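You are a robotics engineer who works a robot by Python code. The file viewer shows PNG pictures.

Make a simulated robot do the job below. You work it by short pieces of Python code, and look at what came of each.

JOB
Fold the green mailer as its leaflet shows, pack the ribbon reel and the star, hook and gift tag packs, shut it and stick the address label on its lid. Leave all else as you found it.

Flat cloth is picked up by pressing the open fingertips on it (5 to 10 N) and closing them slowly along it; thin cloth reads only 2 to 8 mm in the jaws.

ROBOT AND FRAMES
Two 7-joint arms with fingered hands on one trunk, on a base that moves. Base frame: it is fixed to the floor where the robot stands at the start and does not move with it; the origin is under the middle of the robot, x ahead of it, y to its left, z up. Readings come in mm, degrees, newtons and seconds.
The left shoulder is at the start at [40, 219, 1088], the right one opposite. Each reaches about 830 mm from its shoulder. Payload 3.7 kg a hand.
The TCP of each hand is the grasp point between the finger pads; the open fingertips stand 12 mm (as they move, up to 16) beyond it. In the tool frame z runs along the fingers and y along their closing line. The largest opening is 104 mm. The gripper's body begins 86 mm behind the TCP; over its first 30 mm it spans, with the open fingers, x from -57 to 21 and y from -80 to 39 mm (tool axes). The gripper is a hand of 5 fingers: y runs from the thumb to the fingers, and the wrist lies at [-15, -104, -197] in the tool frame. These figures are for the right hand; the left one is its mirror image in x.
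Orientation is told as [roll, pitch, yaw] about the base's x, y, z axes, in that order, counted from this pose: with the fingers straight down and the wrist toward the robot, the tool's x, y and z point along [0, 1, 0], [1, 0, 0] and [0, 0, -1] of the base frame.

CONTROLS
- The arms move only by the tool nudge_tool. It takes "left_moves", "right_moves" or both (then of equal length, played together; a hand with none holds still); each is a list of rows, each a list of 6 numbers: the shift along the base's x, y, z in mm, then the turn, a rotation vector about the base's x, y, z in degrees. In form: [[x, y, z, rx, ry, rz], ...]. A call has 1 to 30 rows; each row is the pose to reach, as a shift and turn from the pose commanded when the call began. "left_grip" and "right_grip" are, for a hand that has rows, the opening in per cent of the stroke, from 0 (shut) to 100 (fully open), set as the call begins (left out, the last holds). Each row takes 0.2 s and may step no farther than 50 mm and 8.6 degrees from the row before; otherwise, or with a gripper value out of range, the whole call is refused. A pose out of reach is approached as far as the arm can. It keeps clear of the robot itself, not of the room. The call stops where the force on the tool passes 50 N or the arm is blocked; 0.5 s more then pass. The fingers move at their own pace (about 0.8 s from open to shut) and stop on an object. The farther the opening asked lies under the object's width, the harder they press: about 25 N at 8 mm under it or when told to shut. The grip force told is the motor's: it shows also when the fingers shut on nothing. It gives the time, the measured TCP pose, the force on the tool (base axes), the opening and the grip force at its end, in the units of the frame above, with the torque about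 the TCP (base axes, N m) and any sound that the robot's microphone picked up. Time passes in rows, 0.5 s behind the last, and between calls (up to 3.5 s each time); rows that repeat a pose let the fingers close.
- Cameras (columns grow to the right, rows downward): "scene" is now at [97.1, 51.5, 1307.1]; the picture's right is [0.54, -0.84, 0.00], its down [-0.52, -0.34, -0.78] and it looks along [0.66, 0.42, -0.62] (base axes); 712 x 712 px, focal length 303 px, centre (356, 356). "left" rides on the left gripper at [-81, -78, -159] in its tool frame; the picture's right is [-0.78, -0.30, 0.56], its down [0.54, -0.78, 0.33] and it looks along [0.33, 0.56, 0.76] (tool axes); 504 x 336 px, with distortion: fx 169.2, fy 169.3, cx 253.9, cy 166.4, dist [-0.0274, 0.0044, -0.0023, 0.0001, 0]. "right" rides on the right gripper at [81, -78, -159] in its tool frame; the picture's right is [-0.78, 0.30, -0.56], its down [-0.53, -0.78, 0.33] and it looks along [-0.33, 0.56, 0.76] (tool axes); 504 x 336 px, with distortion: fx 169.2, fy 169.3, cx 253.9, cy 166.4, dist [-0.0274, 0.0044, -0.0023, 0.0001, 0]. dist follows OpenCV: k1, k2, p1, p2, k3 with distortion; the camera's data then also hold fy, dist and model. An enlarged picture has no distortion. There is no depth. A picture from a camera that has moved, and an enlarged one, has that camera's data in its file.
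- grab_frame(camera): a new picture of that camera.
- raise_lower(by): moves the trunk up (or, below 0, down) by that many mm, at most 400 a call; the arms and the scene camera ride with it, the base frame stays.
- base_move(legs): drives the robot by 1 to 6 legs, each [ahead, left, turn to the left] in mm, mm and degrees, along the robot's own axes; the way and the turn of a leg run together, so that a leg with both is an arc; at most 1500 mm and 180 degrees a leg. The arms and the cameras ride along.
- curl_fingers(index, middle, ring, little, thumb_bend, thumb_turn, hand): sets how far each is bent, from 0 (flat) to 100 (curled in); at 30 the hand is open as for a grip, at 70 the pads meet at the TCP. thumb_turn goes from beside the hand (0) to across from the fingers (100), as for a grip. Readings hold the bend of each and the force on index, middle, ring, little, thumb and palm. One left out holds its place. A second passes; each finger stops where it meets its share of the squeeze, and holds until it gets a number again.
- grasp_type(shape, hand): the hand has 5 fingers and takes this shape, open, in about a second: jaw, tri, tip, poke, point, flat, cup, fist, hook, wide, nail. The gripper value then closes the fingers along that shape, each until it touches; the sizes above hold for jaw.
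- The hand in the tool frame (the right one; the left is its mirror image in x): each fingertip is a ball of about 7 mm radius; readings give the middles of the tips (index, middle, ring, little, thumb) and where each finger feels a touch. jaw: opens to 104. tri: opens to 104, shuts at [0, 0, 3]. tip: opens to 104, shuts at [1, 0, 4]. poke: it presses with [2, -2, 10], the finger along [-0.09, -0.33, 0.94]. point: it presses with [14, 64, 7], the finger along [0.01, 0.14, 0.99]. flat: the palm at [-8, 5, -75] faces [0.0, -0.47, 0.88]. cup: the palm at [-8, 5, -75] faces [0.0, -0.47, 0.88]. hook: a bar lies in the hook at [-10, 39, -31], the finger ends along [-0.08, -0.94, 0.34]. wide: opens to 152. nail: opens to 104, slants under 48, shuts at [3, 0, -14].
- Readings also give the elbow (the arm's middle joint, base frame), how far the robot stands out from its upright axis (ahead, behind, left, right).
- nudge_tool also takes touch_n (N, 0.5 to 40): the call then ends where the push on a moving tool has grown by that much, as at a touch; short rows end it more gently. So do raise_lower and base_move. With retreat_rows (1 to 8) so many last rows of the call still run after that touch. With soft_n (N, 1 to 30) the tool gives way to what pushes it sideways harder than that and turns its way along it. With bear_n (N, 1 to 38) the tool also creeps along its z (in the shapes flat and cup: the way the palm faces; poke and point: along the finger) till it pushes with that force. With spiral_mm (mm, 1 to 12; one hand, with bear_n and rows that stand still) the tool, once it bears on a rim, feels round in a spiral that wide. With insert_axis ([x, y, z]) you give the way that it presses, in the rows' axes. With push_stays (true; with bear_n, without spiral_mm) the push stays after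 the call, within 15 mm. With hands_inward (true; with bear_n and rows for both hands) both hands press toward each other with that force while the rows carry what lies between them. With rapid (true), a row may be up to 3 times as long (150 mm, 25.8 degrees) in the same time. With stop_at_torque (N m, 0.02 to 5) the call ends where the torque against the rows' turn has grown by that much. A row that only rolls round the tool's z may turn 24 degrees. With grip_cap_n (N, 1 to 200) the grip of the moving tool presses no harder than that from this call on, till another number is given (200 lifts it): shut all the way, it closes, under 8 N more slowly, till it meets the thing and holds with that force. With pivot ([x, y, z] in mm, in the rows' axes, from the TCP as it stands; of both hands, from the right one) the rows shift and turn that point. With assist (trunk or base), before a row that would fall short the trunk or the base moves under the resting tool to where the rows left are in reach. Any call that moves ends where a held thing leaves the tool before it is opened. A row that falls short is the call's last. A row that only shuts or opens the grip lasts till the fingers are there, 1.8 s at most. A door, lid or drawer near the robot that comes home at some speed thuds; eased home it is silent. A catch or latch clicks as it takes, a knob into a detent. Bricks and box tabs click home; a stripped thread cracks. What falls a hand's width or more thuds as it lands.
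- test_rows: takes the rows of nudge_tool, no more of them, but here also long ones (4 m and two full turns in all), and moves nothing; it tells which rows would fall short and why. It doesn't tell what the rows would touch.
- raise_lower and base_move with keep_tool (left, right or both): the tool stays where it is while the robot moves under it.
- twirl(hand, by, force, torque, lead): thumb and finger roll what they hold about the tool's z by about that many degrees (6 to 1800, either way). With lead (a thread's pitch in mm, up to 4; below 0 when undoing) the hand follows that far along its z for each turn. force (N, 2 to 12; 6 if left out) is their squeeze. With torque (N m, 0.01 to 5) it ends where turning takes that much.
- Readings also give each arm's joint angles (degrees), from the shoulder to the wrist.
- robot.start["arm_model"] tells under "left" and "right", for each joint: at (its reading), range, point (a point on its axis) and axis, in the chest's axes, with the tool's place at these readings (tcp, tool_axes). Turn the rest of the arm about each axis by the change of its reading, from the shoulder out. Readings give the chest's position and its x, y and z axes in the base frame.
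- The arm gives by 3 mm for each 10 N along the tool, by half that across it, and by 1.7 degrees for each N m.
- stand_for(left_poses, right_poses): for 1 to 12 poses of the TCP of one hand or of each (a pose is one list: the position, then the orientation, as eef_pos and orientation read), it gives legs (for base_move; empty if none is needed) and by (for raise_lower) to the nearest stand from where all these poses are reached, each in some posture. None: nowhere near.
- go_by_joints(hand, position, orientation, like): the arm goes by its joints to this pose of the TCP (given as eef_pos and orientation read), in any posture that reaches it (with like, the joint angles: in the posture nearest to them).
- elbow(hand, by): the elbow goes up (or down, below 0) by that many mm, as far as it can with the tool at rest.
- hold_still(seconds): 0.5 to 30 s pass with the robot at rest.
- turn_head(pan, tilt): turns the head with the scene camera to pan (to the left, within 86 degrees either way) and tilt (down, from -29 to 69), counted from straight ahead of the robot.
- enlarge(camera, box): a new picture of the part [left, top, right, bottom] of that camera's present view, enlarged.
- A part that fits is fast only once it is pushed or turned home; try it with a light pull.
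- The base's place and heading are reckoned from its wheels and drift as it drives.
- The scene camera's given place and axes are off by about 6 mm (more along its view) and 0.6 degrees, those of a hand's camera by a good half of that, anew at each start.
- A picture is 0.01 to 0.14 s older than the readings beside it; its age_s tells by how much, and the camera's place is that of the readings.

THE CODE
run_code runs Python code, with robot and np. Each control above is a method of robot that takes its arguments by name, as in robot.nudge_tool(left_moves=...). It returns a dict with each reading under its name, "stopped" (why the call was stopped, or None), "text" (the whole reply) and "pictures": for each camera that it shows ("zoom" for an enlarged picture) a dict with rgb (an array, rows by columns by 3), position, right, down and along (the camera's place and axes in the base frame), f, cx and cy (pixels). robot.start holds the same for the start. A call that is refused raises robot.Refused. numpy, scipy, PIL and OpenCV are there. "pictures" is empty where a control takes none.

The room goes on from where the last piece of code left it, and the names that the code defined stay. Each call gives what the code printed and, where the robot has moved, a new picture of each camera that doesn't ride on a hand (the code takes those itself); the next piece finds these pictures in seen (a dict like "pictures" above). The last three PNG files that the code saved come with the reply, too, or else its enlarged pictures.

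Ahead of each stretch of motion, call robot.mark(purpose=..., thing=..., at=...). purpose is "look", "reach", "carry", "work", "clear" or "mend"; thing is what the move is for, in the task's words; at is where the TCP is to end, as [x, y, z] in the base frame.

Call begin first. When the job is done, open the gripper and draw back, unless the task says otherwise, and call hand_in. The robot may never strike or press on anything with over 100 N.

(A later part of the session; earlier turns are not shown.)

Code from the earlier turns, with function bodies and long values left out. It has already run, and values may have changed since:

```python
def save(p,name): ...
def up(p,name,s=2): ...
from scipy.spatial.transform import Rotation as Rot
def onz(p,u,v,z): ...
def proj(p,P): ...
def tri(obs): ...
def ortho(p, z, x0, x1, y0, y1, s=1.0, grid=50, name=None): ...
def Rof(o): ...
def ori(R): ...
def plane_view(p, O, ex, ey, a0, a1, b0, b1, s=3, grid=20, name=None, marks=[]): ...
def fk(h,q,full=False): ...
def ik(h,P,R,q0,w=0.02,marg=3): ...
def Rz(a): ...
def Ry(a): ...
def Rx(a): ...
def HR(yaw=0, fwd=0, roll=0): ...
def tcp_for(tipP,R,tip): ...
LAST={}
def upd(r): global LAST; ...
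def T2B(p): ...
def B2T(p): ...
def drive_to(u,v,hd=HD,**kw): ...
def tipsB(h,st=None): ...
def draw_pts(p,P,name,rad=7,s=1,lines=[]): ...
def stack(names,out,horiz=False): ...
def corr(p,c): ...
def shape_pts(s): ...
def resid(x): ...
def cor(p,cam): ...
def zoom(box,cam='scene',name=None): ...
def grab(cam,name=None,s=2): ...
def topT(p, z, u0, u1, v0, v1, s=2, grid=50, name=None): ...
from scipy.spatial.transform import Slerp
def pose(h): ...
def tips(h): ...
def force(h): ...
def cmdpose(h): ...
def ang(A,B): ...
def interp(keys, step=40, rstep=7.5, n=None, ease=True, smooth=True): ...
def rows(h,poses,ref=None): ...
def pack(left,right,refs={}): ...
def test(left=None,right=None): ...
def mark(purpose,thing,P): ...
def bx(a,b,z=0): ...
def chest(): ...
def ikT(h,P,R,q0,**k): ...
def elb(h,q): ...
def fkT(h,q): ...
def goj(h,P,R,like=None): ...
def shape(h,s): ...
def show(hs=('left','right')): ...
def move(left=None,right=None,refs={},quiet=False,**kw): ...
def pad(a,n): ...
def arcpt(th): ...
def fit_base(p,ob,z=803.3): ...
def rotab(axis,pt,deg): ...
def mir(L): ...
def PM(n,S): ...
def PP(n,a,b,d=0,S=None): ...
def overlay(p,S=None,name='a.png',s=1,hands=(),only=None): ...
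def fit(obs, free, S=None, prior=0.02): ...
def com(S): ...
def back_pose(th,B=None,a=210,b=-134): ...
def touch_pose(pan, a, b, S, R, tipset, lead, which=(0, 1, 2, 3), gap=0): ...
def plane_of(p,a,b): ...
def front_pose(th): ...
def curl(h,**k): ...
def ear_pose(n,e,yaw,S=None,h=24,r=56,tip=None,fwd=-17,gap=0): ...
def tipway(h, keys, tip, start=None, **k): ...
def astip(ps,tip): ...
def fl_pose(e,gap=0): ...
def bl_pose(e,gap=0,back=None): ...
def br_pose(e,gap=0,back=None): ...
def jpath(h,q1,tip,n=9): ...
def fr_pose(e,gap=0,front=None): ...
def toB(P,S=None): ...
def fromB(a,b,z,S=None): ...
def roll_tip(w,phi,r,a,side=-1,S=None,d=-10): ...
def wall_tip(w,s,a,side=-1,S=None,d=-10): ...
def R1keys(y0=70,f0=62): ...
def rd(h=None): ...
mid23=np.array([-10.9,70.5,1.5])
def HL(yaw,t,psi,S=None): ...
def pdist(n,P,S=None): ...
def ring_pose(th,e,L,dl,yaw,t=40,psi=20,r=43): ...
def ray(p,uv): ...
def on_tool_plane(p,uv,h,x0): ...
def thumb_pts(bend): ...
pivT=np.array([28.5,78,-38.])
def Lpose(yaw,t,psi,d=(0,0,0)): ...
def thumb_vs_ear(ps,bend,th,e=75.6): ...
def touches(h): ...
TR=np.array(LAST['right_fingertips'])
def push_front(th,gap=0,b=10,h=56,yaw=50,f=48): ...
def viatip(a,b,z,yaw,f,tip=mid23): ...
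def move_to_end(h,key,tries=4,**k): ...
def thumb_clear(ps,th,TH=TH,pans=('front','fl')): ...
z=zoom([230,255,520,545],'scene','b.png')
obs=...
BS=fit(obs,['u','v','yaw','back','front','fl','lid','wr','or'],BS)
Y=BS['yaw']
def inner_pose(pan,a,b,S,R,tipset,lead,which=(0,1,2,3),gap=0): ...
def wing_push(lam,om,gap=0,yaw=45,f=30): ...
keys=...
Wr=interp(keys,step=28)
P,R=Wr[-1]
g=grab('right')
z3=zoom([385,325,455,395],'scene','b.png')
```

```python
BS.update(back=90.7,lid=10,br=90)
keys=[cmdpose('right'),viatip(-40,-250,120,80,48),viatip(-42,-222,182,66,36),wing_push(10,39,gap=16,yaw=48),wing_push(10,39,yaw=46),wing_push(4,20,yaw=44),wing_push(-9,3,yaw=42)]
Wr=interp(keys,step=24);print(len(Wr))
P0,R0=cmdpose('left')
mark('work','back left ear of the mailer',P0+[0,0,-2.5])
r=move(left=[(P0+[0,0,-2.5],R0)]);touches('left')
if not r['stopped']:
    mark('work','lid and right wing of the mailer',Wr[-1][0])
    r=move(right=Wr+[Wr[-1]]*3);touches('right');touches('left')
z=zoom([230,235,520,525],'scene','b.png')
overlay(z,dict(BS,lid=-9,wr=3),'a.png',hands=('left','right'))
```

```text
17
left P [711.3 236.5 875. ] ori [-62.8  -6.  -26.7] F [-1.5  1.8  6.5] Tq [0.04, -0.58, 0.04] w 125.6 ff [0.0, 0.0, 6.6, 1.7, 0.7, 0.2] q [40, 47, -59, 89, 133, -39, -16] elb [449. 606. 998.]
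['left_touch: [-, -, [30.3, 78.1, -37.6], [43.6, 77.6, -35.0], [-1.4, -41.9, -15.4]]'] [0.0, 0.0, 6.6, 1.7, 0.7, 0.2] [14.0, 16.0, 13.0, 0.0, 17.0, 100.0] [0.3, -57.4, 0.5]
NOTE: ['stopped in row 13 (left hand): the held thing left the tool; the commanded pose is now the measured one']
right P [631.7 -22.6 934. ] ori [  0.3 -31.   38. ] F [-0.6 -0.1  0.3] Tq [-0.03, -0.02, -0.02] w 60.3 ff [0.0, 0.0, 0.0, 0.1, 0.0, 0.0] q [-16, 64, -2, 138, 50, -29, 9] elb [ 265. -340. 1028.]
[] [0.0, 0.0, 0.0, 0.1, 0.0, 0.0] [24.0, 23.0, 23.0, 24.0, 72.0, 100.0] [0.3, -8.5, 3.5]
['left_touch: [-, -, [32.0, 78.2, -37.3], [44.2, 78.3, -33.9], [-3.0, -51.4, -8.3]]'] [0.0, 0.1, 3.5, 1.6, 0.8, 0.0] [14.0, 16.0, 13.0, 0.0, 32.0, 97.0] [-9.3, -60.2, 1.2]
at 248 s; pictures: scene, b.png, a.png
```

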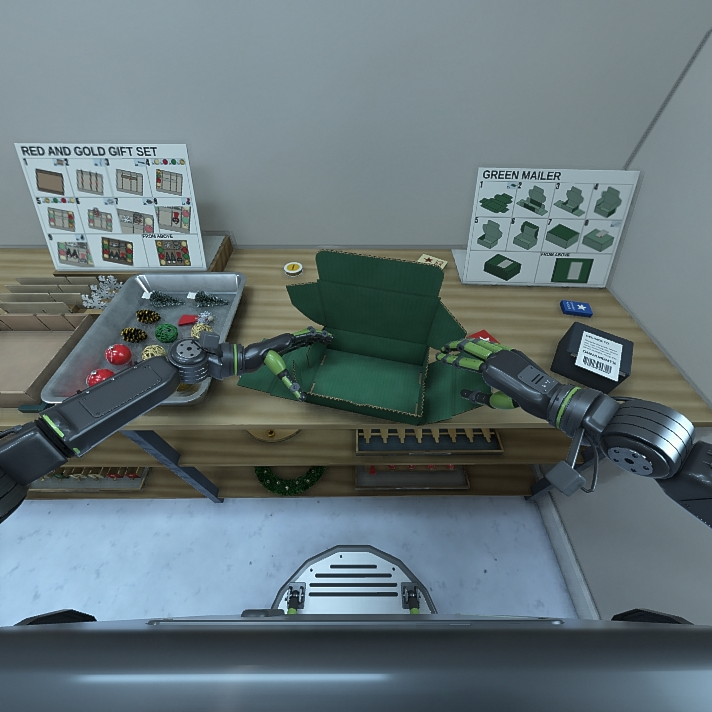

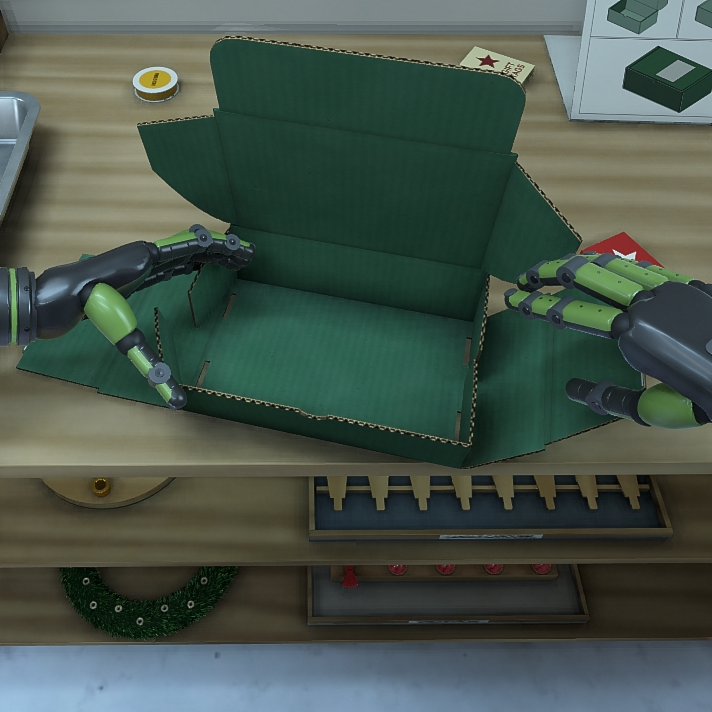

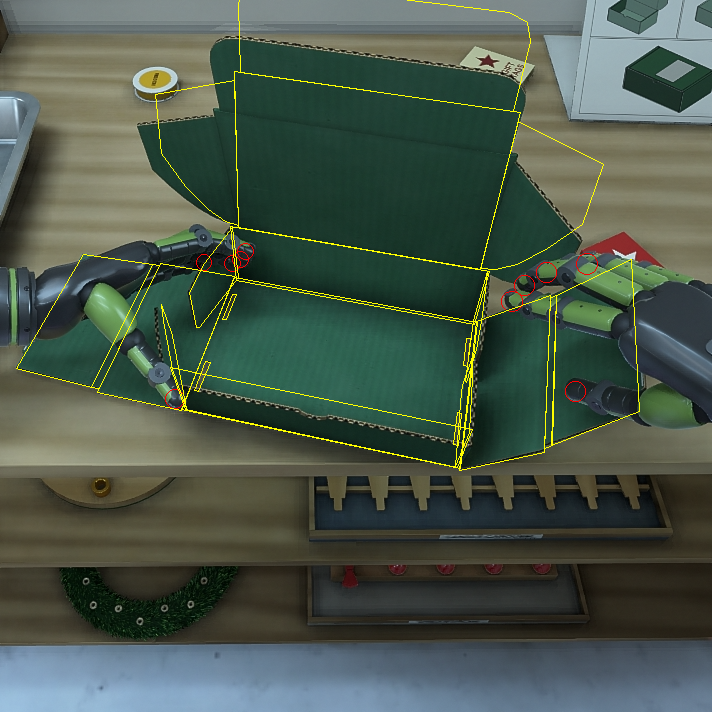

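```python
obs=[(z,'front',-154,117.5,(161,383),-1.5),(z,'front',-154,-117.5,(470,444),-1.5),(z,'fl',-136,191,(157,308)),
(z,'wr',275,-177.5,(581,243)),(z,'lid',305,-109.5,(516,155)),(z,'lid',305,109.5,(215,109)),
(z,'il',-72,279.5,(16,368)),(z,'base',-77.5,-120.5,(465,467),-3),(z,'ol',-79,198,(97,392)),(z,'base',57,114,(234,294)),(z,'base',57,-114,(468,339))]
BS=fit(obs,['u','v','yaw','front','fl','lid','wr'],BS);Y=BS['yaw']
P0,R0=cmdpose('left');PIV=P0+R0@pivT;print('piv',toB(PIV),[np.round(toB(t)) for t in tips('left')])
Rrel=Rz(-Y)@R0;print('t',np.degrees(np.arcsin(-Rrel[2,2])),'psi',np.degrees(np.arctan2(Rrel[2,1],-Rrel[2,0])),'yaw',np.degrees(np.arctan2(Rrel[0,2],-Rrel[1,2])))
TH30=thumb_pts(30)
for yaw in (-11,-7,-3,1):
    for psi in (10,14,17):
        ps=Lpose(yaw,28,psi);print(yaw,psi,[round(thumb_clear(ps,th,TH=TH30)[0][0],1) for th in (73,78,83,88)],thumb_clear(ps,83,TH=TH30)[0][1:],np.round(toB(ps[0]+ps[1]@TH30[0])),np.round(ps[0]+ps[1]@[15,-104,-197]))
```

```text
{'u': 736.9, 'v': 130.3, 'yaw': -13.9, 'front': 74.6, 'fl': 62.7, 'lid': 9.8, 'wr': 37.2} res [ 4.2 -0.3  0.5  1.6 -0.  -0.2 -1.8 -2.3 -0.   0.8 -0.1  1.4  0.2  0.  -4.4  2.   0.7  0.3  0.3 -0.2  0.6 -1.6]
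piv [ 36.7 125.4  72.7] [array([31., 89., 93.]), array([35., 96., 78.]), array([ 38., 105.,  67.]), array([ 41., 134.,  57.]), array([-110.,  105.,   73.])]
t 27.50082779711414 psi 7.445267511214291 yaw -9.143800753454247
-11 10 [np.float64(-1.9), np.float64(2.5), np.float64(7.0), np.float64(11.6)] (np.float64(0.7), [-100.0, 128.0, 66.0]) [-109.  116.   58.] [701. 455. 934.]
-11 14 [np.float64(2.4), np.float64(6.2), np.float64(10.0), np.float64(14.0)] (np.float64(0.6), [-100.0, 130.0, 56.0]) [-108.  120.   49.] [705. 459. 923.]
-11 17 [np.float64(5.3), np.float64(8.6), np.float64(11.9), np.float64(15.4)] (np.float64(0.5), [-101.0, 132.0, 49.0]) [-107.  124.   42.] [708. 463. 915.]
-7 10 [np.float64(-8.7), np.float64(-3.9), np.float64(1.0), np.float64(6.4)] (np.float64(1.0), [-97.0, 123.0, 69.0]) [-108.  106.   58.] [686. 447. 934.]
-7 14 [np.float64(-4.3), np.float64(-0.2), np.float64(4.1), np.float64(8.5)] (np.float64(0.9), [-97.0, 126.0, 60.0]) [-107.  110.   49.] [690. 452. 923.]
-7 17 [np.float64(-1.4), np.float64(2.3), np.float64(6.0), np.float64(9.9)] (np.float64(0.8), [-98.0, 127.0, 53.0]) [-106.  114.   42.] [693. 456. 915.]
-3 10 [np.float64(-9.3), np.float64(-9.1), np.float64(-3.9), np.float64(1.9)] (np.float64(1.3), [-92.0, 121.0, 74.0]) [-106.   96.   58.] [672. 439. 934.]
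-3 14 [np.float64(-9.4), np.float64(-5.9), np.float64(-1.1), np.float64(3.9)] (np.float64(1.1), [-95.0, 121.0, 63.0]) [-106.  100.   49.] [676. 444. 923.]
-3 17 [np.float64(-7.6), np.float64(-3.6), np.float64(0.7), np.float64(5.1)] (np.float64(1.0), [-95.0, 122.0, 55.0]) [-105.  104.   42.] [679. 447. 915.]
1 10 [np.float64(-9.2), np.float64(-9.6), np.float64(-6.8), np.float64(-1.3)] (np.float64(1.4), [-91.0, 115.0, 76.0]) [-104.   86.   58.] [659. 429. 934.]
1 14 [np.float64(-9.5), np.float64(-9.6), np.float64(-5.8), np.float64(-0.2)] (np.float64(1.4), [-91.0, 119.0, 68.0]) [-104.   90.   49.] [662. 434. 923.]
1 17 [np.float64(-9.6), np.float64(-8.6), np.float64(-3.9), np.float64(1.1)] (np.float64(1.3), [-92.0, 120.0, 60.0]) [-103.   94.   42.] [665. 438. 915.]
at 248 s; pictures: none, as the robot has not moved
```

```python
def go_keys(h,keys,tries=4,hold=0,**k):
    # moves through keys; after a false "held thing left" stop it goes on from where it is
    W=interp([cmdpose(h)]+list(keys),**k);W=W+[W[-1]]*hold
    for i in range(tries):
        r=move(**{h:W},quiet=True)
        if not (r['stopped'] and 'held thing' in r['stopped']): break
        P,R=pose(h);d=[np.linalg.norm(P-w[0])+3*ang(R,w[1]) for w in W];j=int(np.argmin(d));W=W[min(j+1,len(W)-1):]
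    show([h]);return r
key=Lpose(-7,28,13,(0,0,-3))
mark('work','front wall of the mailer',key[0])
r=go_keys('left',[Lpose(-9,28,12,(0,0,-2)),key],n=4);touches('left')
if not r['stopped']:
    ks=[wing_push(10,37,yaw=46),wing_push(4,20,yaw=44),wing_push(-9,3,yaw=42)]
    mark('work','lid and right wing of the mailer',ks[-1][0])
    r=go_keys('right',ks,hold=3,step=16);touches('right');touches('left')
z=zoom([230,215,520,505],'scene','b.png')
overlay(z,dict(BS,lid=-9,wr=3,front=78),'a.png',hands=('left','right'))
```

```text
left P [712.5 237.8 866.5] ori [-61.6 -11.8 -27. ] F [-0.6  0.5  5.1] Tq [0.06, -0.48, 0.09] w 129.9 ff [0.0, 0.0, 5.3, 2.0, 0.2, 0.0] q [36, 46, -55, 87, 134, -39, -25] elb [444. 598. 986.]
['left_touch: [-, -, [30.8, 78.3, -37.0], [43.7, 77.0, -34.1], -]'] [0.0, 0.0, 5.3, 2.0, 0.2, 0.0] [14.0, 16.0, 13.0, 0.0, 32.0, 100.0] [-3.7, -60.7, 1.1]
right P [712.6 -46.7 948.1] ori [ -0.3 -30.5  28.6] F [ 1.3 -0.9  0.3] Tq [0.01, 0.01, -0.02] w 60.3 ff [0.0, 0.0, 0.3, 0.0, 0.0, 0.0] q [5, 54, -11, 129, 45, -42, 14] elb [ 323. -311.  983.]
[] [0.0, 0.0, 0.3, 0.0, 0.0, 0.0] [24.0, 23.0, 22.0, 27.0, 73.0, 100.0] [0.3, -8.5, 3.5]
['left_touch: [-, -, [29.6, 78.1, -36.5], [44.0, 76.6, -33.4], -]'] [0.0, 0.0, 6.4, 2.2, 0.0, 0.2] [14.0, 16.0, 13.0, 0.0, 21.0, 100.0] [0.2, -58.9, 2.4]
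at 252 s; pictures: scene, b.png, a.png
```

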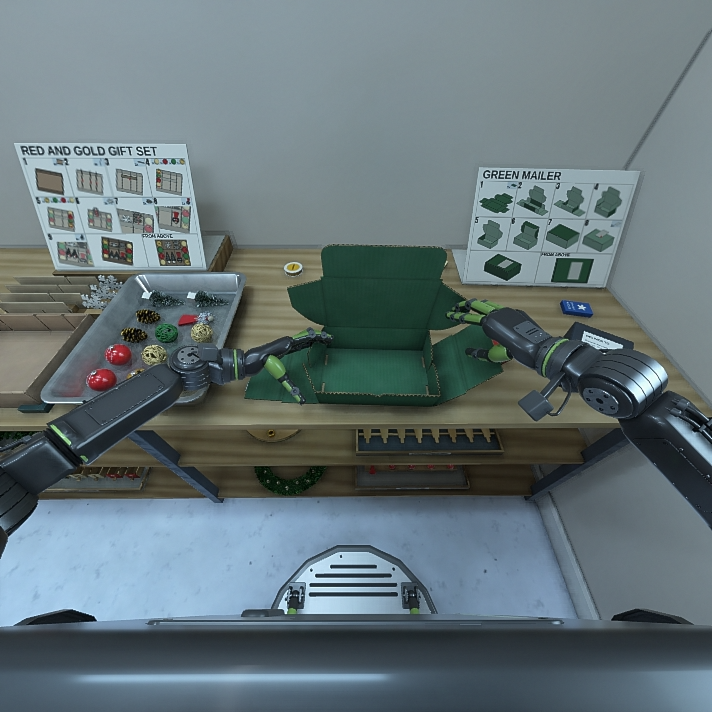

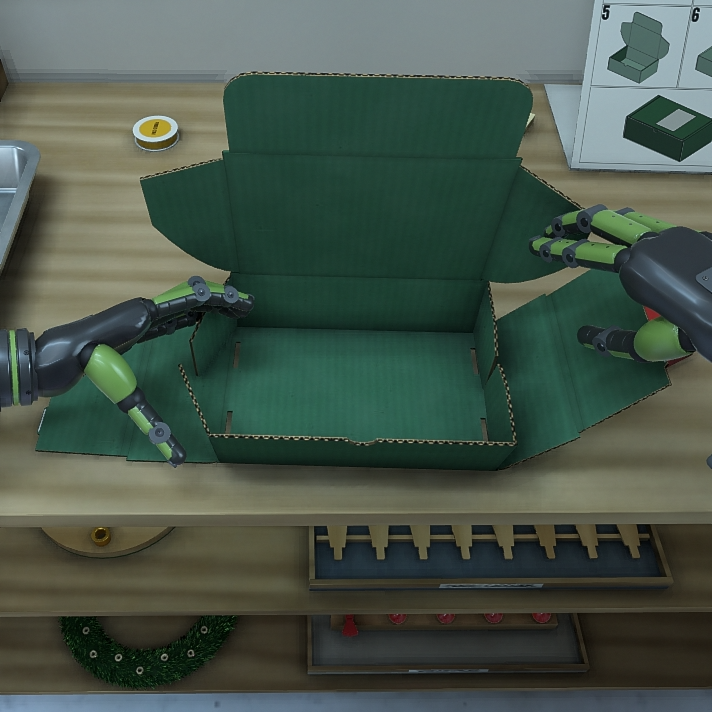

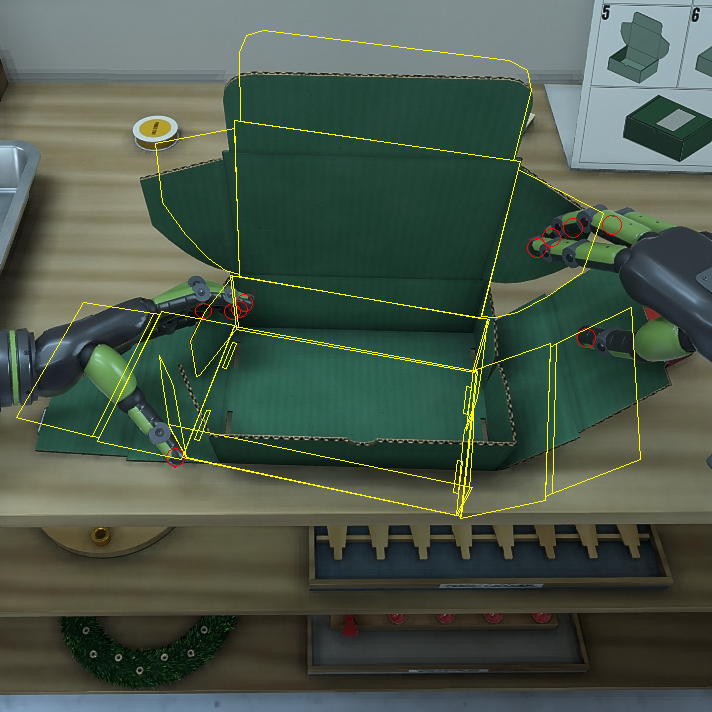

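```python
obs=[(z,'front',-154,117.5,(211,435),-1.5),(z,'front',-154,-117.5,(515,443),-1.5),(z,'fl',-136,191,(180,365)),(z,'fr',-136,-191,(499,365)),
(z,'lid',305,-109.5,(521,158)),(z,'lid',305,109.5,(223,152)),(z,'back',154,-109.5,(484,279)),(z,'bl',82.5,189.5,(197,374)),
(z,'il',-72,279.5,(37,450)),(z,'base',-77.5,-120.5,(503,469),-3),(z,'ol',-79,198,(127,460)),(z,'base',57,114,(238,342)),(z,'base',57,-114,(473,349)),(z,'ir',-72,-279.5,(671,383)),(z,'or',-79,-198,(578,437))]
BS=fit(obs,['u','v','yaw','front','back','fl','fr','bl','lid','or'],dict(BS,yaw=-3,u=765,v=123));Y=BS['yaw']
overlay(z,BS,'a.png',hands=('left','right'))
g=grab('right');overlay(g,BS,'c.png',s=2,hands=())
print([np.round(toB(t)) for t in tips('left')],[np.round(toB(t)) for t in tips('right')])
```

```text
{'u': 759.9, 'v': 111.0, 'yaw': -2.3, 'front': 74.8, 'back': 90.4, 'fl': 61.6, 'fr': 92.0, 'bl': 62.0, 'lid': 8.1, 'or': 44.1} res [ 0.3  0.   2.2  0.1 -0.1 -0.1 -0.  -0.9  0.3  0.4  2.3 -0.2 -3.6  0.4 -0.1  0.3 -0.5  0.5 -5.3  1.2  1.5  0.   1.4 -0.4  0.1 -1.6 -1.7  0.3  2.6
  0.9]
[array([ 24., 101.,  91.]), array([ 30., 106.,  77.]), array([ 35., 114.,  68.]), array([ 44., 142.,  58.]), array([-105.,  147.,   50.])] [array([   5., -124.,  180.]), array([  18., -137.,  179.]), array([  24., -153.,  184.]), array([  18., -178.,  192.]), array([ -46., -162.,  137.])]
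at 252 s; pictures: a.png, c.png
```

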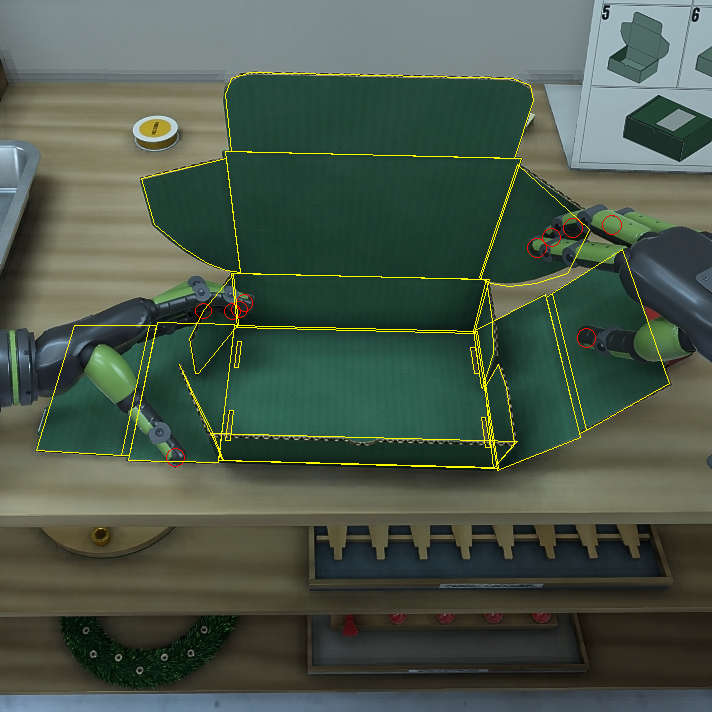

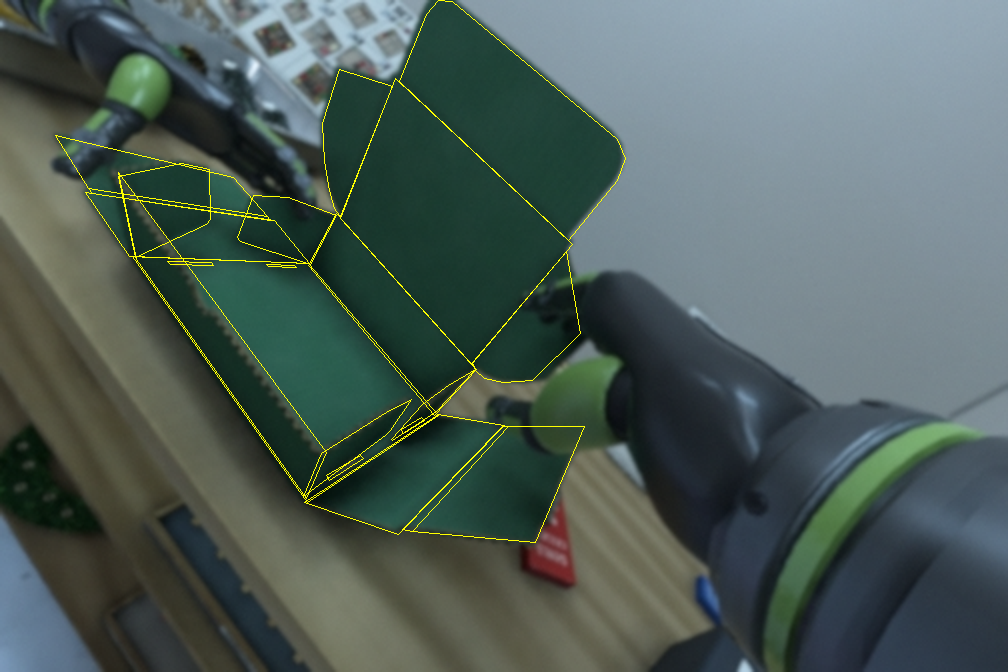

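```python
BS.update(wr=32)
def lid_push(lam,gap=0,b=-5,yaw=30,f=30): return inner_pose('lid',291,b,dict(BS,lid=lam),HR(yaw+Y,f),TR,2,which=(0,1,2),gap=gap)
ks=[viatip(2,-120,190,30,30),viatip(15,-50,207,30,30),lid_push(8,gap=8,b=0),lid_push(0,b=8),lid_push(-10,b=12)]
Wr=interp([cmdpose('right')]+ks,step=26)
for P,R in Wr: print([round(min(pdist(n,P+R@t)[0] for n in ('wr','lid','tuck'))) for t in TR],np.round(toB(P+R@TR[2])))
t_=test(right=Wr)
if 'every row' in t_['text']:
    mark('work','lid of the mailer',ks[-1][0])
    r=go_keys('right',ks,hold=1,step=26);touches('right');touches('left')
    z=zoom([230,195,520,485],'scene','b.png')
    overlay(z,dict(BS,lid=-10),'a.png',hands=('left','right'))
```

```text
[44, 26, 13, 14, 80] [  18. -149.  186.]
[58, 40, 27, 25, 92] [   8. -137.  193.]
[65, 49, 36, 32, 96] [   9. -116.  201.]
[59, 47, 41, 38, 104] [ 14. -92. 208.]
[53, 40, 35, 38, 110] [ 20. -67. 211.]
[48, 35, 30, 33, 105] [ 25. -41. 210.]
[41, 29, 23, 27, 99] [ 32. -14. 209.]
[31, 18, 13, 16, 88] [ 43.   1. 208.]
[6, 4, 9, 5, 63] [ 67.   8. 212.]
[9, 22, 27, 24, 45] [ 85.  11. 212.]
[15, 28, 33, 30, 39] [ 92.  12. 211.]
TEST: every row is in reach
right fingertips at the last pose, as now bent (base frame): [[592.0, 608.0, 1013.0], [611.0, 604.0, 1012.0], [625.0, 593.0, 1016.0], [633.0, 569.0, 1025.0], [570.0, 549.0, 972.0]]
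right P [787.5 115.5 977.7] ori [  0.2 -29.7  27.4] F [-0.5  0.7  0.1] Tq [-0.03, -0.02, -0.01] w 60.3 ff [0.0, 0.0, 0.7, 0.1, 0.0, 0.0] q [34, 22, -33, 117, 22, -65, 21] elb [ 465. -163.  927.]
['right_touch: [-, -, [-32.9, 75.3, 2.1], -, -]'] [0.0, 0.0, 0.7, 0.1, 0.0, 0.0] [24.0, 23.0, 23.0, 25.0, 73.0, 100.0] [0.3, -8.5, 3.5]
['left_touch: [-, -, [30.2, 78.5, -35.1], [43.5, 77.7, -32.8], -]'] [0.1, 0.1, 6.1, 1.7, 0.0, 0.0] [14.0, 16.0, 13.0, 0.0, 20.0, 100.0] [0.2, -58.9, 2.4]
at 255 s; pictures: scene, b.png, a.png
```

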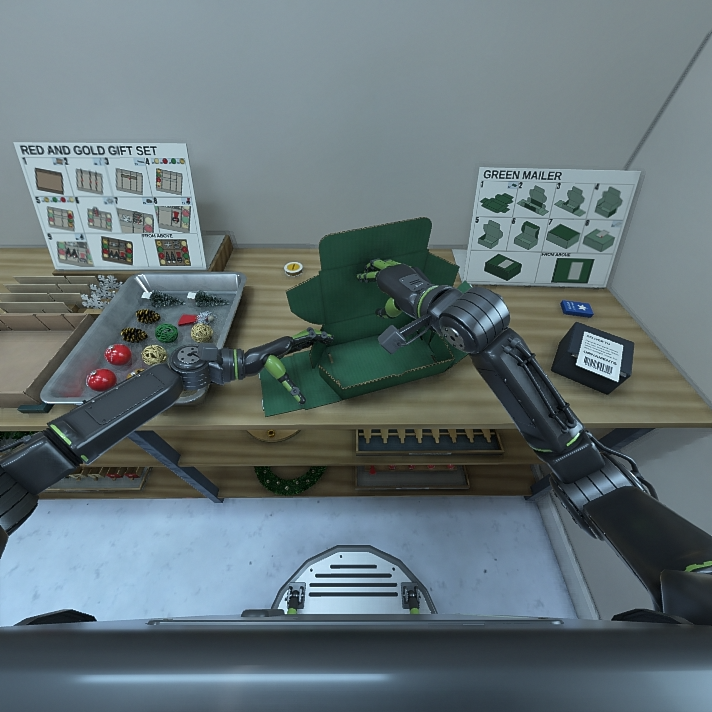

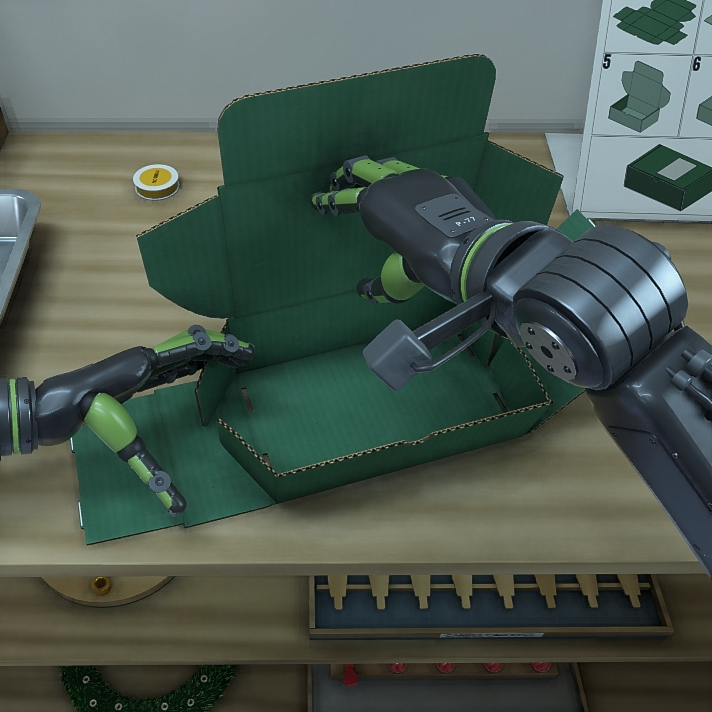

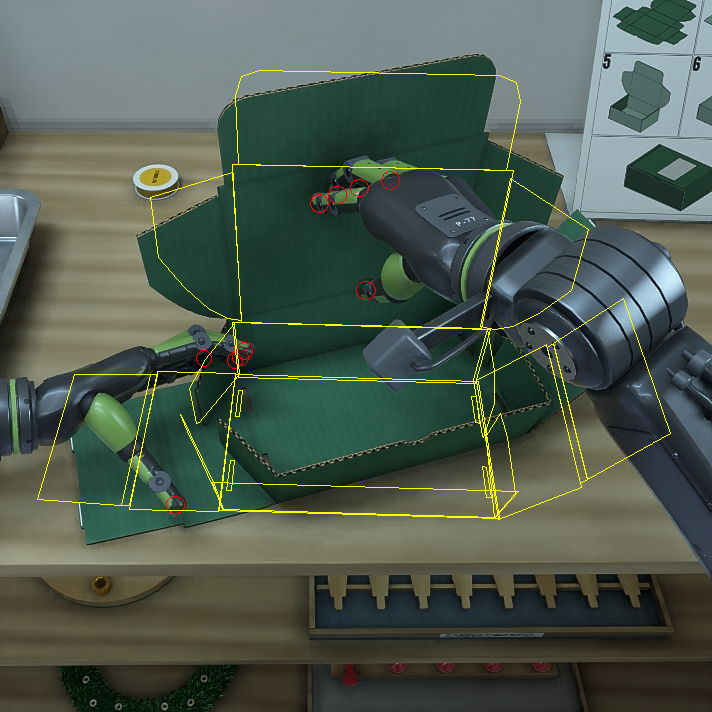

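```python
obs=[(z,'front',-154,117.5,(276,475),-1.5),(z,'front',-154,-117.5,(550,401),-1.5),(z,'fl',-136,191,(221,420)),
(z,'lid',305,-109.5,(488,134)),(z,'lid',305,109.5,(218,187)),(z,'wl',275,177.5,(136,236)),(z,'wr',275,-177.5,(562,175)),(z,'bl',82.5,189.5,(202,424)),(z,'back',154,109.5,(230,317)),
(z,'il',-72,279.5,(86,544)),(z,'base',-77.5,-120.5,(530,433),-3),(z,'ol',-79,198,(185,527)),(z,'base',57,114,(245,389)),(z,'ir',72,-279.5,(579,211))]
BS=fit(obs,['u','v','yaw','front','back','fl','bl','lid','wr','or'],dict(BS,yaw=17,u=795,v=88));Y=BS['yaw']
overlay(z,BS,'a.png',hands=('left','right'))
print([np.round(toB(t)) for t in tips('left')],[np.round(toB(t)) for t in tips('right')])
def lid_hold(S,a=285,b=72,t=45,back=0,dz=0):
    M=PM('lid',S);n=-M[:3,2];up=M[:3,0];lf=M[:3,1];t=np.radians(t)
    zt=-np.cos(t)*lf-np.sin(t)*up;R=np.stack([np.cross(n,zt),n,zt],1)
    return PP('lid',a,b,-1.5,S)-zt*(back+3)+[0,0,dz],R
TGT=dict(BS,u=728,v=128,yaw=-14)
ks=[lid_hold(dict(BS,back=77),back=90),lid_hold(dict(BS,back=77)),lid_hold(dict(TGT,back=77)),lid_hold(dict(TGT,back=66)),lid_hold(dict(TGT,back=88))]
for P,R in ks: print(np.round(P),np.round(P+R@[15,-104,-197]))
t_=test(left=[(cmdpose('left')[0]+[0,30,60],cmdpose('left')[1])]+ks)
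q=np.array(LAST['left_joint angles'])
for P,R in ks:
    q,e=ikT('left',P,R,q);print(np.round(q),round(e,2))
```

```text
{'u': 804.8, 'v': 96.0, 'yaw': 17.2, 'front': 74.8, 'back': 87.8, 'fl': 62.2, 'bl': 51.8, 'lid': 7.0, 'wr': 23.6, 'or': 41.7} res [ 5.3 -1.4 -1.4  1.5 -1.6 -2.  -1.2  3.7  7.  -1.8  5.2 -3.9 -3.5  0.4 -0.1  0.3  4.7 -0.2  1.3  3.3 -9.9  3.4  0.7  0.9 -3.9 -1.2 -6.4  6.9]
[array([ 20., 115.,  91.]), array([ 27., 118.,  77.]), array([ 34., 121.,  66.]), array([ 53., 146.,  58.]), array([-86., 202.,  50.])] [array([ 45.,  41., 208.]), array([ 53.,  24., 208.]), array([ 52.,   6., 211.]), array([ 39., -15., 222.]), array([-16.,  23., 167.])]
[ 874.  262. 1072.] [ 744.  378. 1211.]
[ 887.  199. 1009.] [ 756.  316. 1148.]
[ 851.  174. 1009.] [ 800.  341. 1148.]
[889. 164. 999.] [ 866.  325. 1152.]
[ 813.  183. 1011.] [ 737.  357. 1130.]
TEST: every row is in reach
left fingertips at the last pose, as now bent (base frame): [[627.0, 656.0, 1030.0], [624.0, 667.0, 1017.0], [620.0, 678.0, 1010.0], [603.0, 704.0, 1009.0], [501.0, 597.0, 1004.0]]
[ 68.  36. -49.  92.  57. -68.  81.] 0.03
[ 64.  28. -54.  88.  47. -62.  85.] 0.0
[ 63.  23. -46.  75.  76. -65.  39.] 0.02
[ 73.  12. -47.  47.  80. -72.  31.] 0.01
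[ 53.  29. -41.  94.  69. -58.  42.] 0.01
at 255 s; pictures: scene, a.png
```

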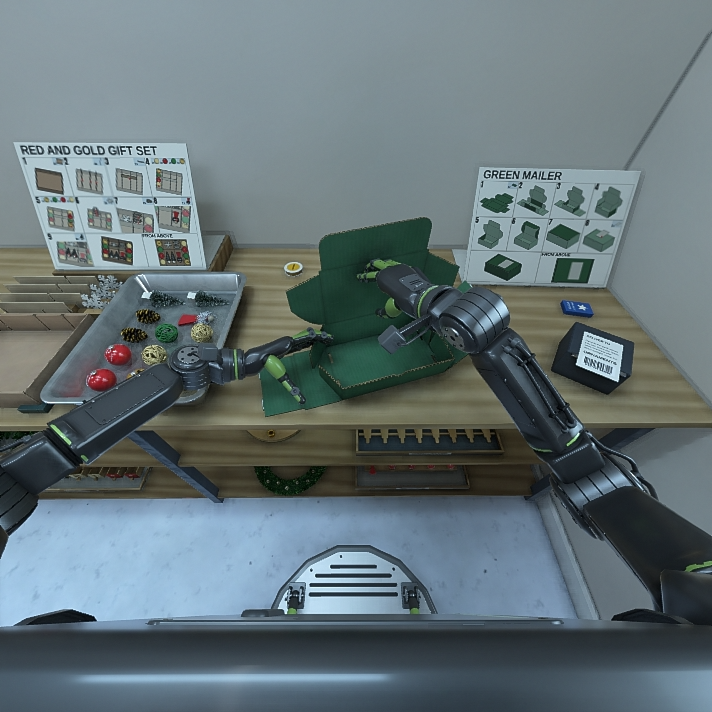

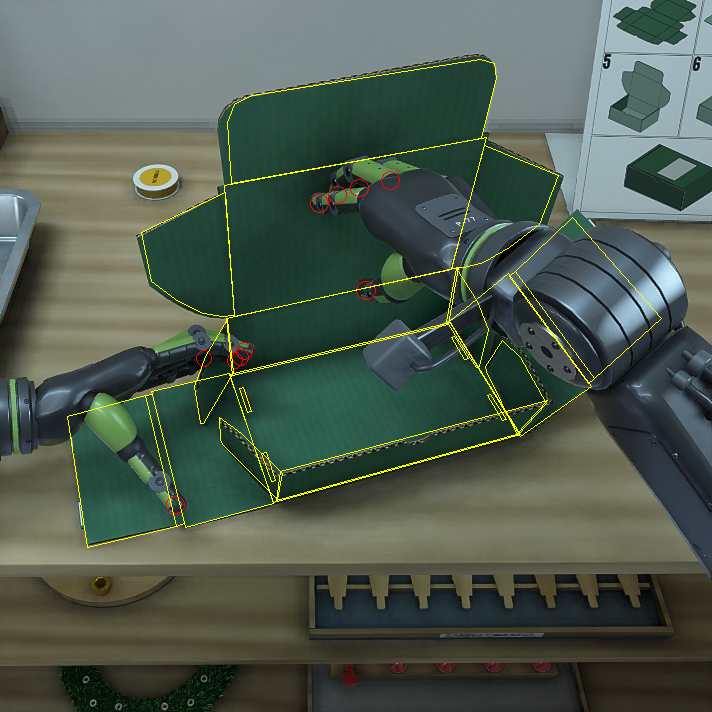

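```python
P0,R0=cmdpose('left')
pre=lid_hold(dict(BS,back=78),b=76,t=50,back=105)
Rm=Slerp([0,1],Rot.from_matrix([R0,pre[1]]))
kl=[(P0,R0),(P0+[0,1,5],R0),(P0-R0[:,2]*45+[0,0,10],R0),(P0+[-5,55,110],Rm(0.3).as_matrix()),(P0+[25,45,200],Rm(0.65).as_matrix()),pre]
Wl=interp(kl,step=36)
TLn=np.array(LAST['left_fingertips']);Sx=dict(BS,back=80)
for P,R in Wl: print([round(min(pdist(n,P+R@t,Sx)[0] for n in ('wl','lid','tuck'))) for t in TLn],np.round(toB(P+R@TLn[2])))
Rp=HR(84+TGT['yaw'],52);wait=(tcp_for(roll_tip(44,8,58,-32,S=TGT,d=-50),Rp,mid23),Rp)
P1,R1=cmdpose('right')
kr=[(P1,R1),(P1+[-55,-30,0],R1),(np.array([640,-60,960.]),HR(48,38)),wait]
Wr=interp(kr,n=len(Wl));print(len(Wl),np.round(wait[0]))
t_=test(left=Wl,right=Wr)
q=np.array(LAST['right_joint angles'])
for P,R in Wr[::3]:
    q,e=ikT('right',P,R,q);print(np.round(q),round(e,2))
```

```text
[71, 63, 56, 45, 190] [ 34. 123.  72.]
[59, 51, 44, 37, 180] [ 46. 138.  84.]
[46, 39, 32, 33, 173] [ 60. 159. 103.]
[50, 43, 36, 39, 179] [ 57. 178. 131.]
[54, 49, 45, 54, 190] [ 52. 193. 163.]
[55, 47, 45, 60, 189] [ 57. 200. 197.]
[69, 58, 52, 69, 183] [ 68. 201. 232.]
[80, 70, 64, 81, 176] [ 81. 201. 253.]
[73, 75, 70, 86, 162] [100. 198. 262.]
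[70, 80, 80, 94, 140] [128. 191. 269.]
[82, 89, 98, 108, 101] [161. 183. 273.]
[98, 103, 110, 122, 72] [186. 176. 275.]
[105, 109, 115, 127, 62] [195. 174. 275.]
13 [ 610. -150.  822.]
TEST: every row is in reach
left fingertips at the last pose, as now bent (base frame): [[597.0, 792.0, 1094.0], [586.0, 799.0, 1083.0], [576.0, 805.0, 1077.0], [548.0, 819.0, 1080.0], [516.0, 675.0, 1092.0]]
right fingertips at the last pose, as now bent (base frame): [[564.0, 271.0, 876.0], [581.0, 281.0, 878.0], [599.0, 280.0, 879.0], [622.0, 266.0, 883.0], [584.0, 232.0, 815.0]]
[ 33.  23. -34. 119.  21. -65.  22.] 0.0
[ 19.  40. -24. 135.  33. -57.  20.] 0.01
[-10.  35.  18. 130.  84. -59. -35.] 0.03
[-10.  28.  28. 104. 111. -82. -72.] 0.01
[ -2.  30.  23.  76. 116. -98. -94.] 0.01
at 255 s; pictures: scene
```

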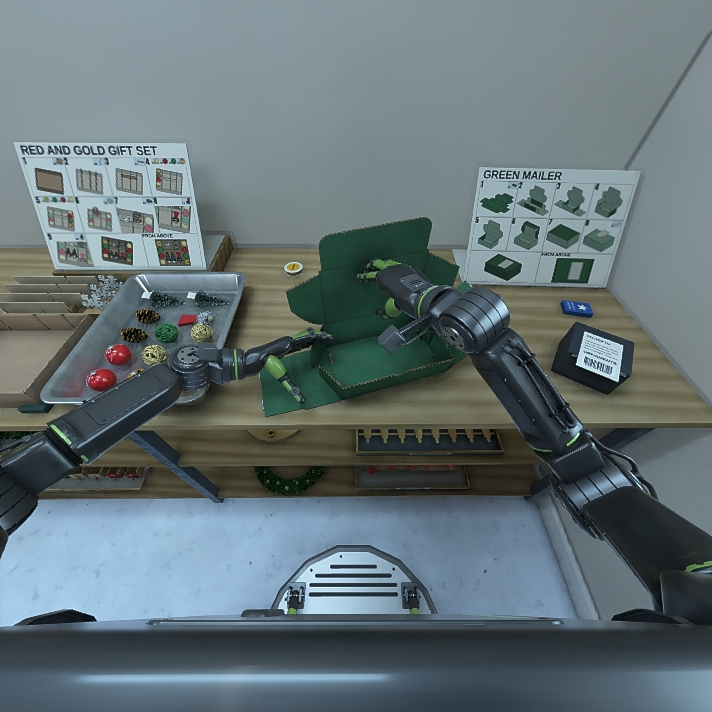

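```python
def steps(W,h):
    ks=[cmdpose(h)]+list(W);return round(max(np.linalg.norm(b[0]-a[0]) for a,b in zip(ks,ks[1:])),1),round(max(ang(a[1],b[1]) for a,b in zip(ks,ks[1:])),1)
kr[-1]=(wait[0]+[0,0,15],wait[1])
Wl=interp(kl,n=16);Wr=interp(kr,n=16);print(steps(Wl,'left'),steps(Wr,'right'))
mark('reach','lid of the mailer',Wl[-1][0])
r=move(left=Wl,right=Wr)
if not r['stopped']:
    r=shape('left','tri');print(LAST['left_bend'],LAST['left_fingertips'])
z=zoom([240,185,530,475],'scene','b.png')
overlay(z,dict(BS,back=78),'a.png',hands=('left','right'))
```

```text
(np.float64(31.7), np.float64(5.3)) (np.float64(33.3), np.float64(5.0))
left P [ 868.1  265.8 1086. ] ori [-40.1   5.5  17.7] F [1.  0.2 0. ] Tq [0.0, -0.01, 0.03] w 126.5 ff [0.1, 0.0, 0.1, 0.0, 0.0, 0.1] q [88, 42, -74, 93, 68, -61, 87] elb [ 543.  579. 1168.]
right P [ 609.6 -148.8  837.8] ori [  0.  -52.4  69.8] F [-0.8 -0.6 -0.3] Tq [0.01, 0.0, 0.01] w 60.3 ff [0.0, 0.0, 0.0, 0.0, 0.0, 0.0] q [-8, 44, 8, 79, 136, -84, -100] elb [ 276. -278.  942.]
None [30.0, 29.0, 92.0, 92.0, 29.0, 97.0] [[-8.8, 58.7, 3.7], [8.5, 61.4, 2.8], [25.0, -7.2, -50.7], [36.9, -8.6, -54.8], [-0.9, -59.4, 2.2]]
[30.0, 29.0, 92.0, 92.0, 29.0, 97.0] [[-8.8, 58.7, 3.7], [8.5, 61.4, 2.8], [25.0, -7.2, -50.7], [36.9, -8.6, -54.8], [-0.9, -59.4, 2.2]]
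at 261 s; pictures: scene, b.png, a.png
```

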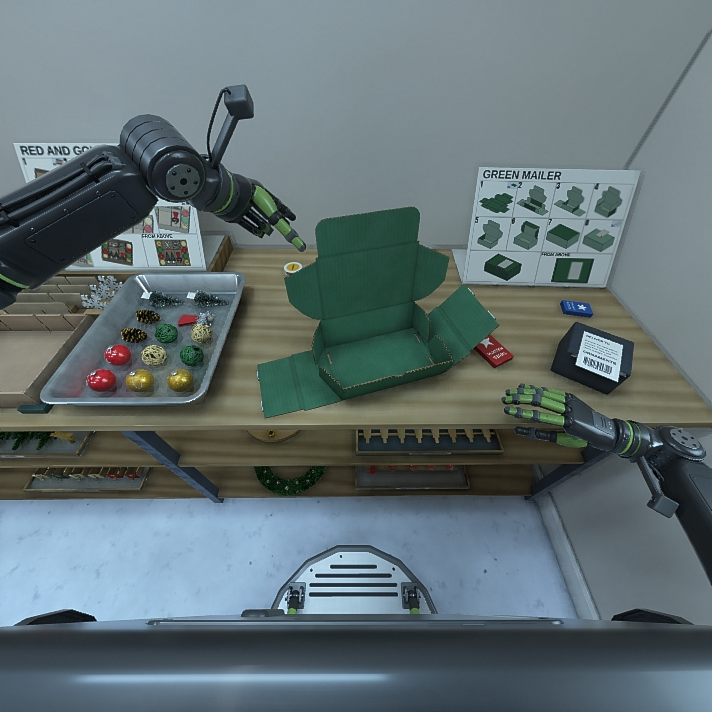

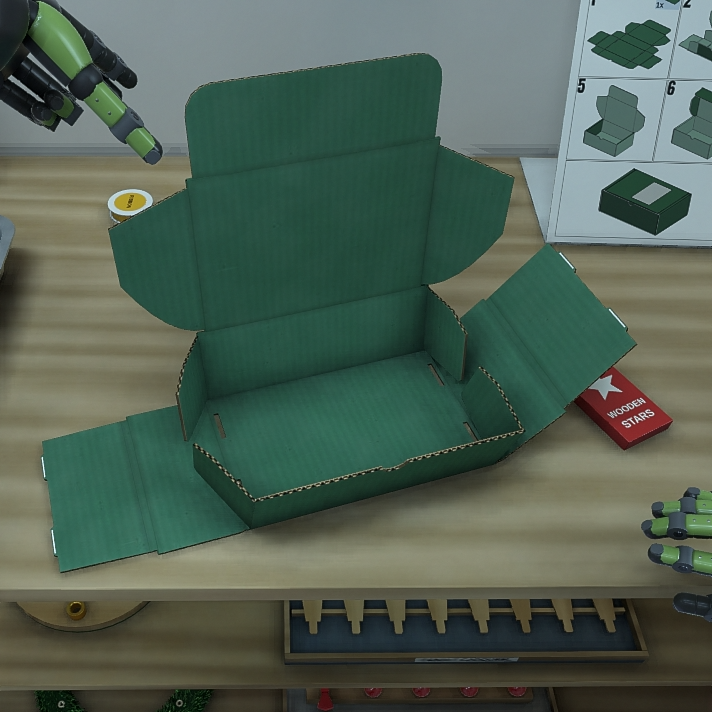

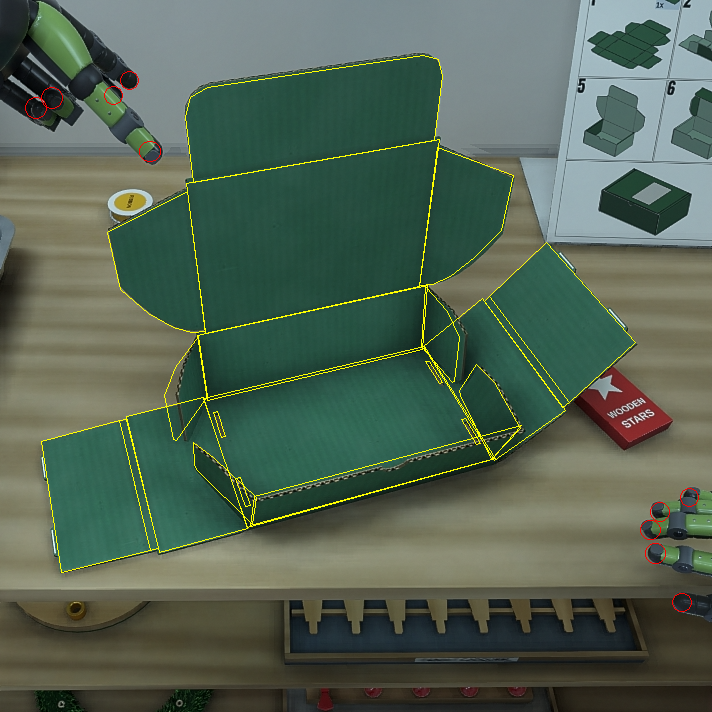

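```python
obs=[(z,'front',-154,117.5,(254,499),-1.5),(z,'front',-154,-117.5,(523,431),-1.5),(z,'fl',-136,191,(194,445)),(z,'fr',-136,-191,(481,368)),(z,'br',82.5,-189.5,(464,381)),
(z,'lid',305,-109.5,(440,138)),(z,'lid',305,109.5,(186,180)),(z,'wl',275,177.5,(109,229)),(z,'wr',275,-177.5,(514,178)),(z,'bl',82.5,189.5,(186,440)),(z,'back',154,117.5,(198,333)),(z,'back',154,-117.5,(428,285)),
(z,'il',-72,279.5,(61,572)),(z,'il',72,279.5,(42,441)),(z,'base',-77.5,-120.5,(501,461),-3),(z,'ol',-79,198,(159,553)),(z,'base',57,114,(216,414)),(z,'base',57,-114,(430,364)),(z,'ir',72,-279.5,(549,243)),(z,'ir',-72,-279.5,(636,344))]
BS=fit(obs,['u','v','yaw','front','back','fl','fr','br','bl','lid','wr','wl','or'],dict(BS,back=78));Y=BS['yaw']
g=grab('left');overlay(g,BS,'c.png',s=2,hands=('left',))
r=shape('left','jaw');print(LAST['left_fingertips'])
```

```text
{'u': 802.4, 'v': 94.7, 'yaw': 16.6, 'front': 75.0, 'back': 75.2, 'fl': 61.7, 'fr': 90.7, 'br': 83.2, 'bl': 60.4, 'lid': 8.1, 'wr': 30.7, 'wl': -0.4, 'or': 43.5} res [ 1.   0.6  1.3 -0.8 -0.8 -1.  -0.3 -1.  -0.4 -1.2 -1.   0.3  1.4  0.4 -0.   0.  -0.4 -0.  -0.   0.4  0.2  0.7  0.7  0.5  0.1 -0.2  1.3 -0.  -4.9
  3.2  0.7  0.2  0.9 -0.8  0.1 -0.2 -0.7 -0.1  0.4  0.6]
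None [30.0, 30.0, 37.0, 40.0, 30.0, 97.0] [[-7.3, 58.6, 2.4], [11.1, 58.6, 4.3], [29.7, 50.0, 2.0], [44.8, 47.6, -15.5], [0.2, -59.8, 2.1]]
[[-7.3, 58.6, 2.4], [11.1, 58.6, 4.3], [29.7, 50.0, 2.0], [44.8, 47.6, -15.5], [0.2, -59.8, 2.1]]
at 262 s; pictures: scene, c.png
```

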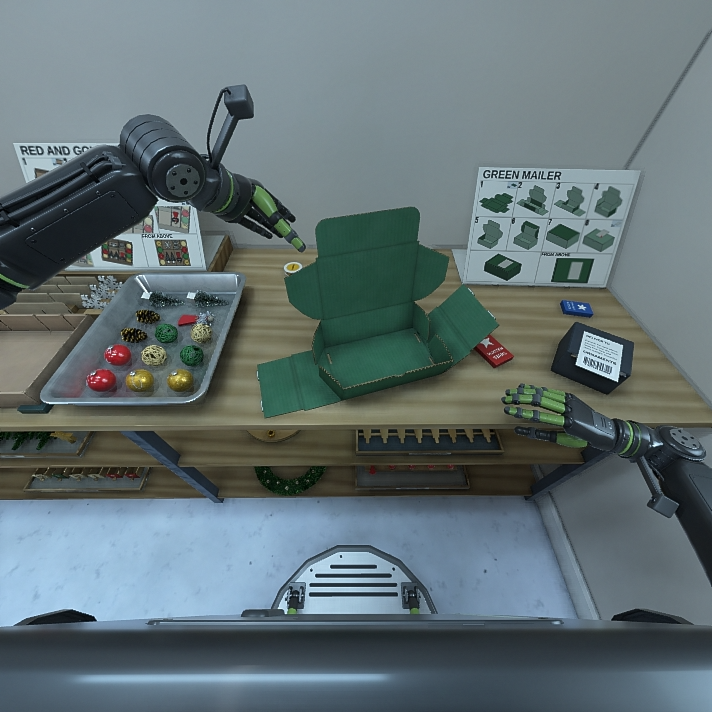

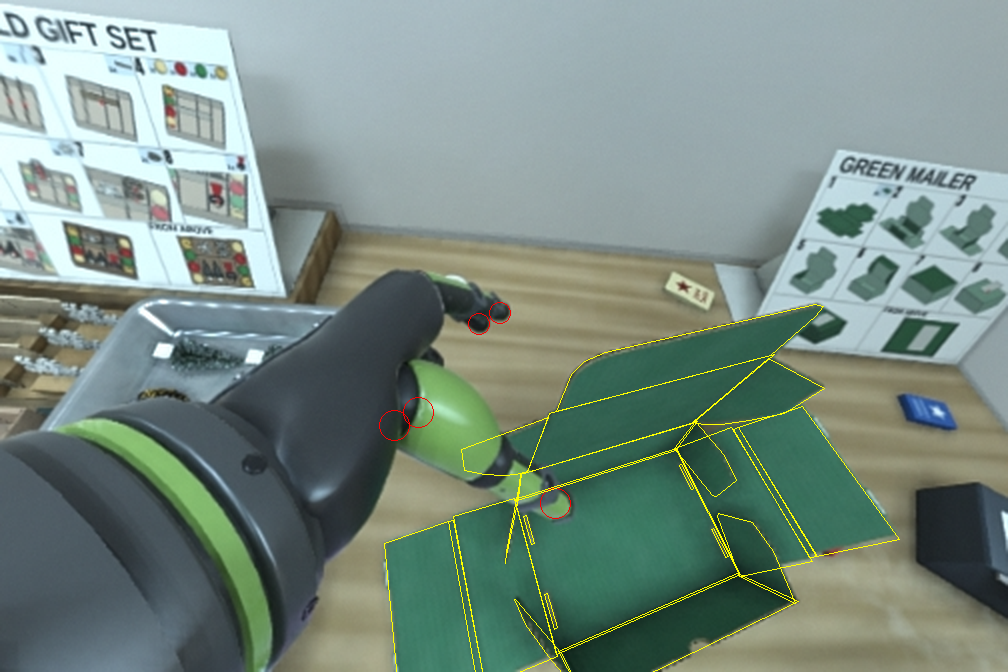

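```python
G=lid_hold(BS,b=76,t=50)
W=interp([cmdpose('left'),lid_hold(BS,b=76,t=50,back=55),G],step=28)
mark('reach','lid of the mailer',G[0])
r=move(left=W,left_grip=45)
if not r['stopped']:
    r=move(left=[G],left_grip=0,grip_cap_n=18);touches('left');print(LAST['left_gripper_force'],LAST['left_fingertips'])
z=zoom([240,185,530,475],'scene','b.png')
overlay(z,BS,'a.png',hands=('left','right'))
```

```text
left P [ 887.4  202.1 1009.3] ori [-40.2   6.5  16.9] F [-0.2 -0.6  1. ] Tq [-0.01, 0.02, 0.01] w 46.8 ff [0.0, 0.0, 0.0, 0.1, 0.0, 0.1] q [82, 32, -79, 86, 59, -54, 93] elb [ 567.  532. 1132.]
left P [ 888.2  202.6 1008.5] ori [-39.9   6.9  16.5] F [ 1.1 -0.5  0.3] Tq [-0.04, 0.03, 0.01] w 35.7 ff [0.0, 0.0, 0.0, 0.0, 0.1, 0.1] q [82, 32, -79, 85, 60, -54, 92] elb [ 573.  531. 1132.]
[] [0.0, 0.0, 0.0, 0.0, 0.1, 0.1] [58.0, 57.0, 57.0, 58.0, 54.0, 100.0] [0.7, -26.9, 2.4]
0.1 [[-5.8, 22.9, 3.7], [11.0, 24.7, 3.7], [26.9, 25.0, 0.1], [43.0, 26.4, -12.5], [0.7, -26.9, 2.4]]
at 264 s; pictures: scene, b.png, a.png
```

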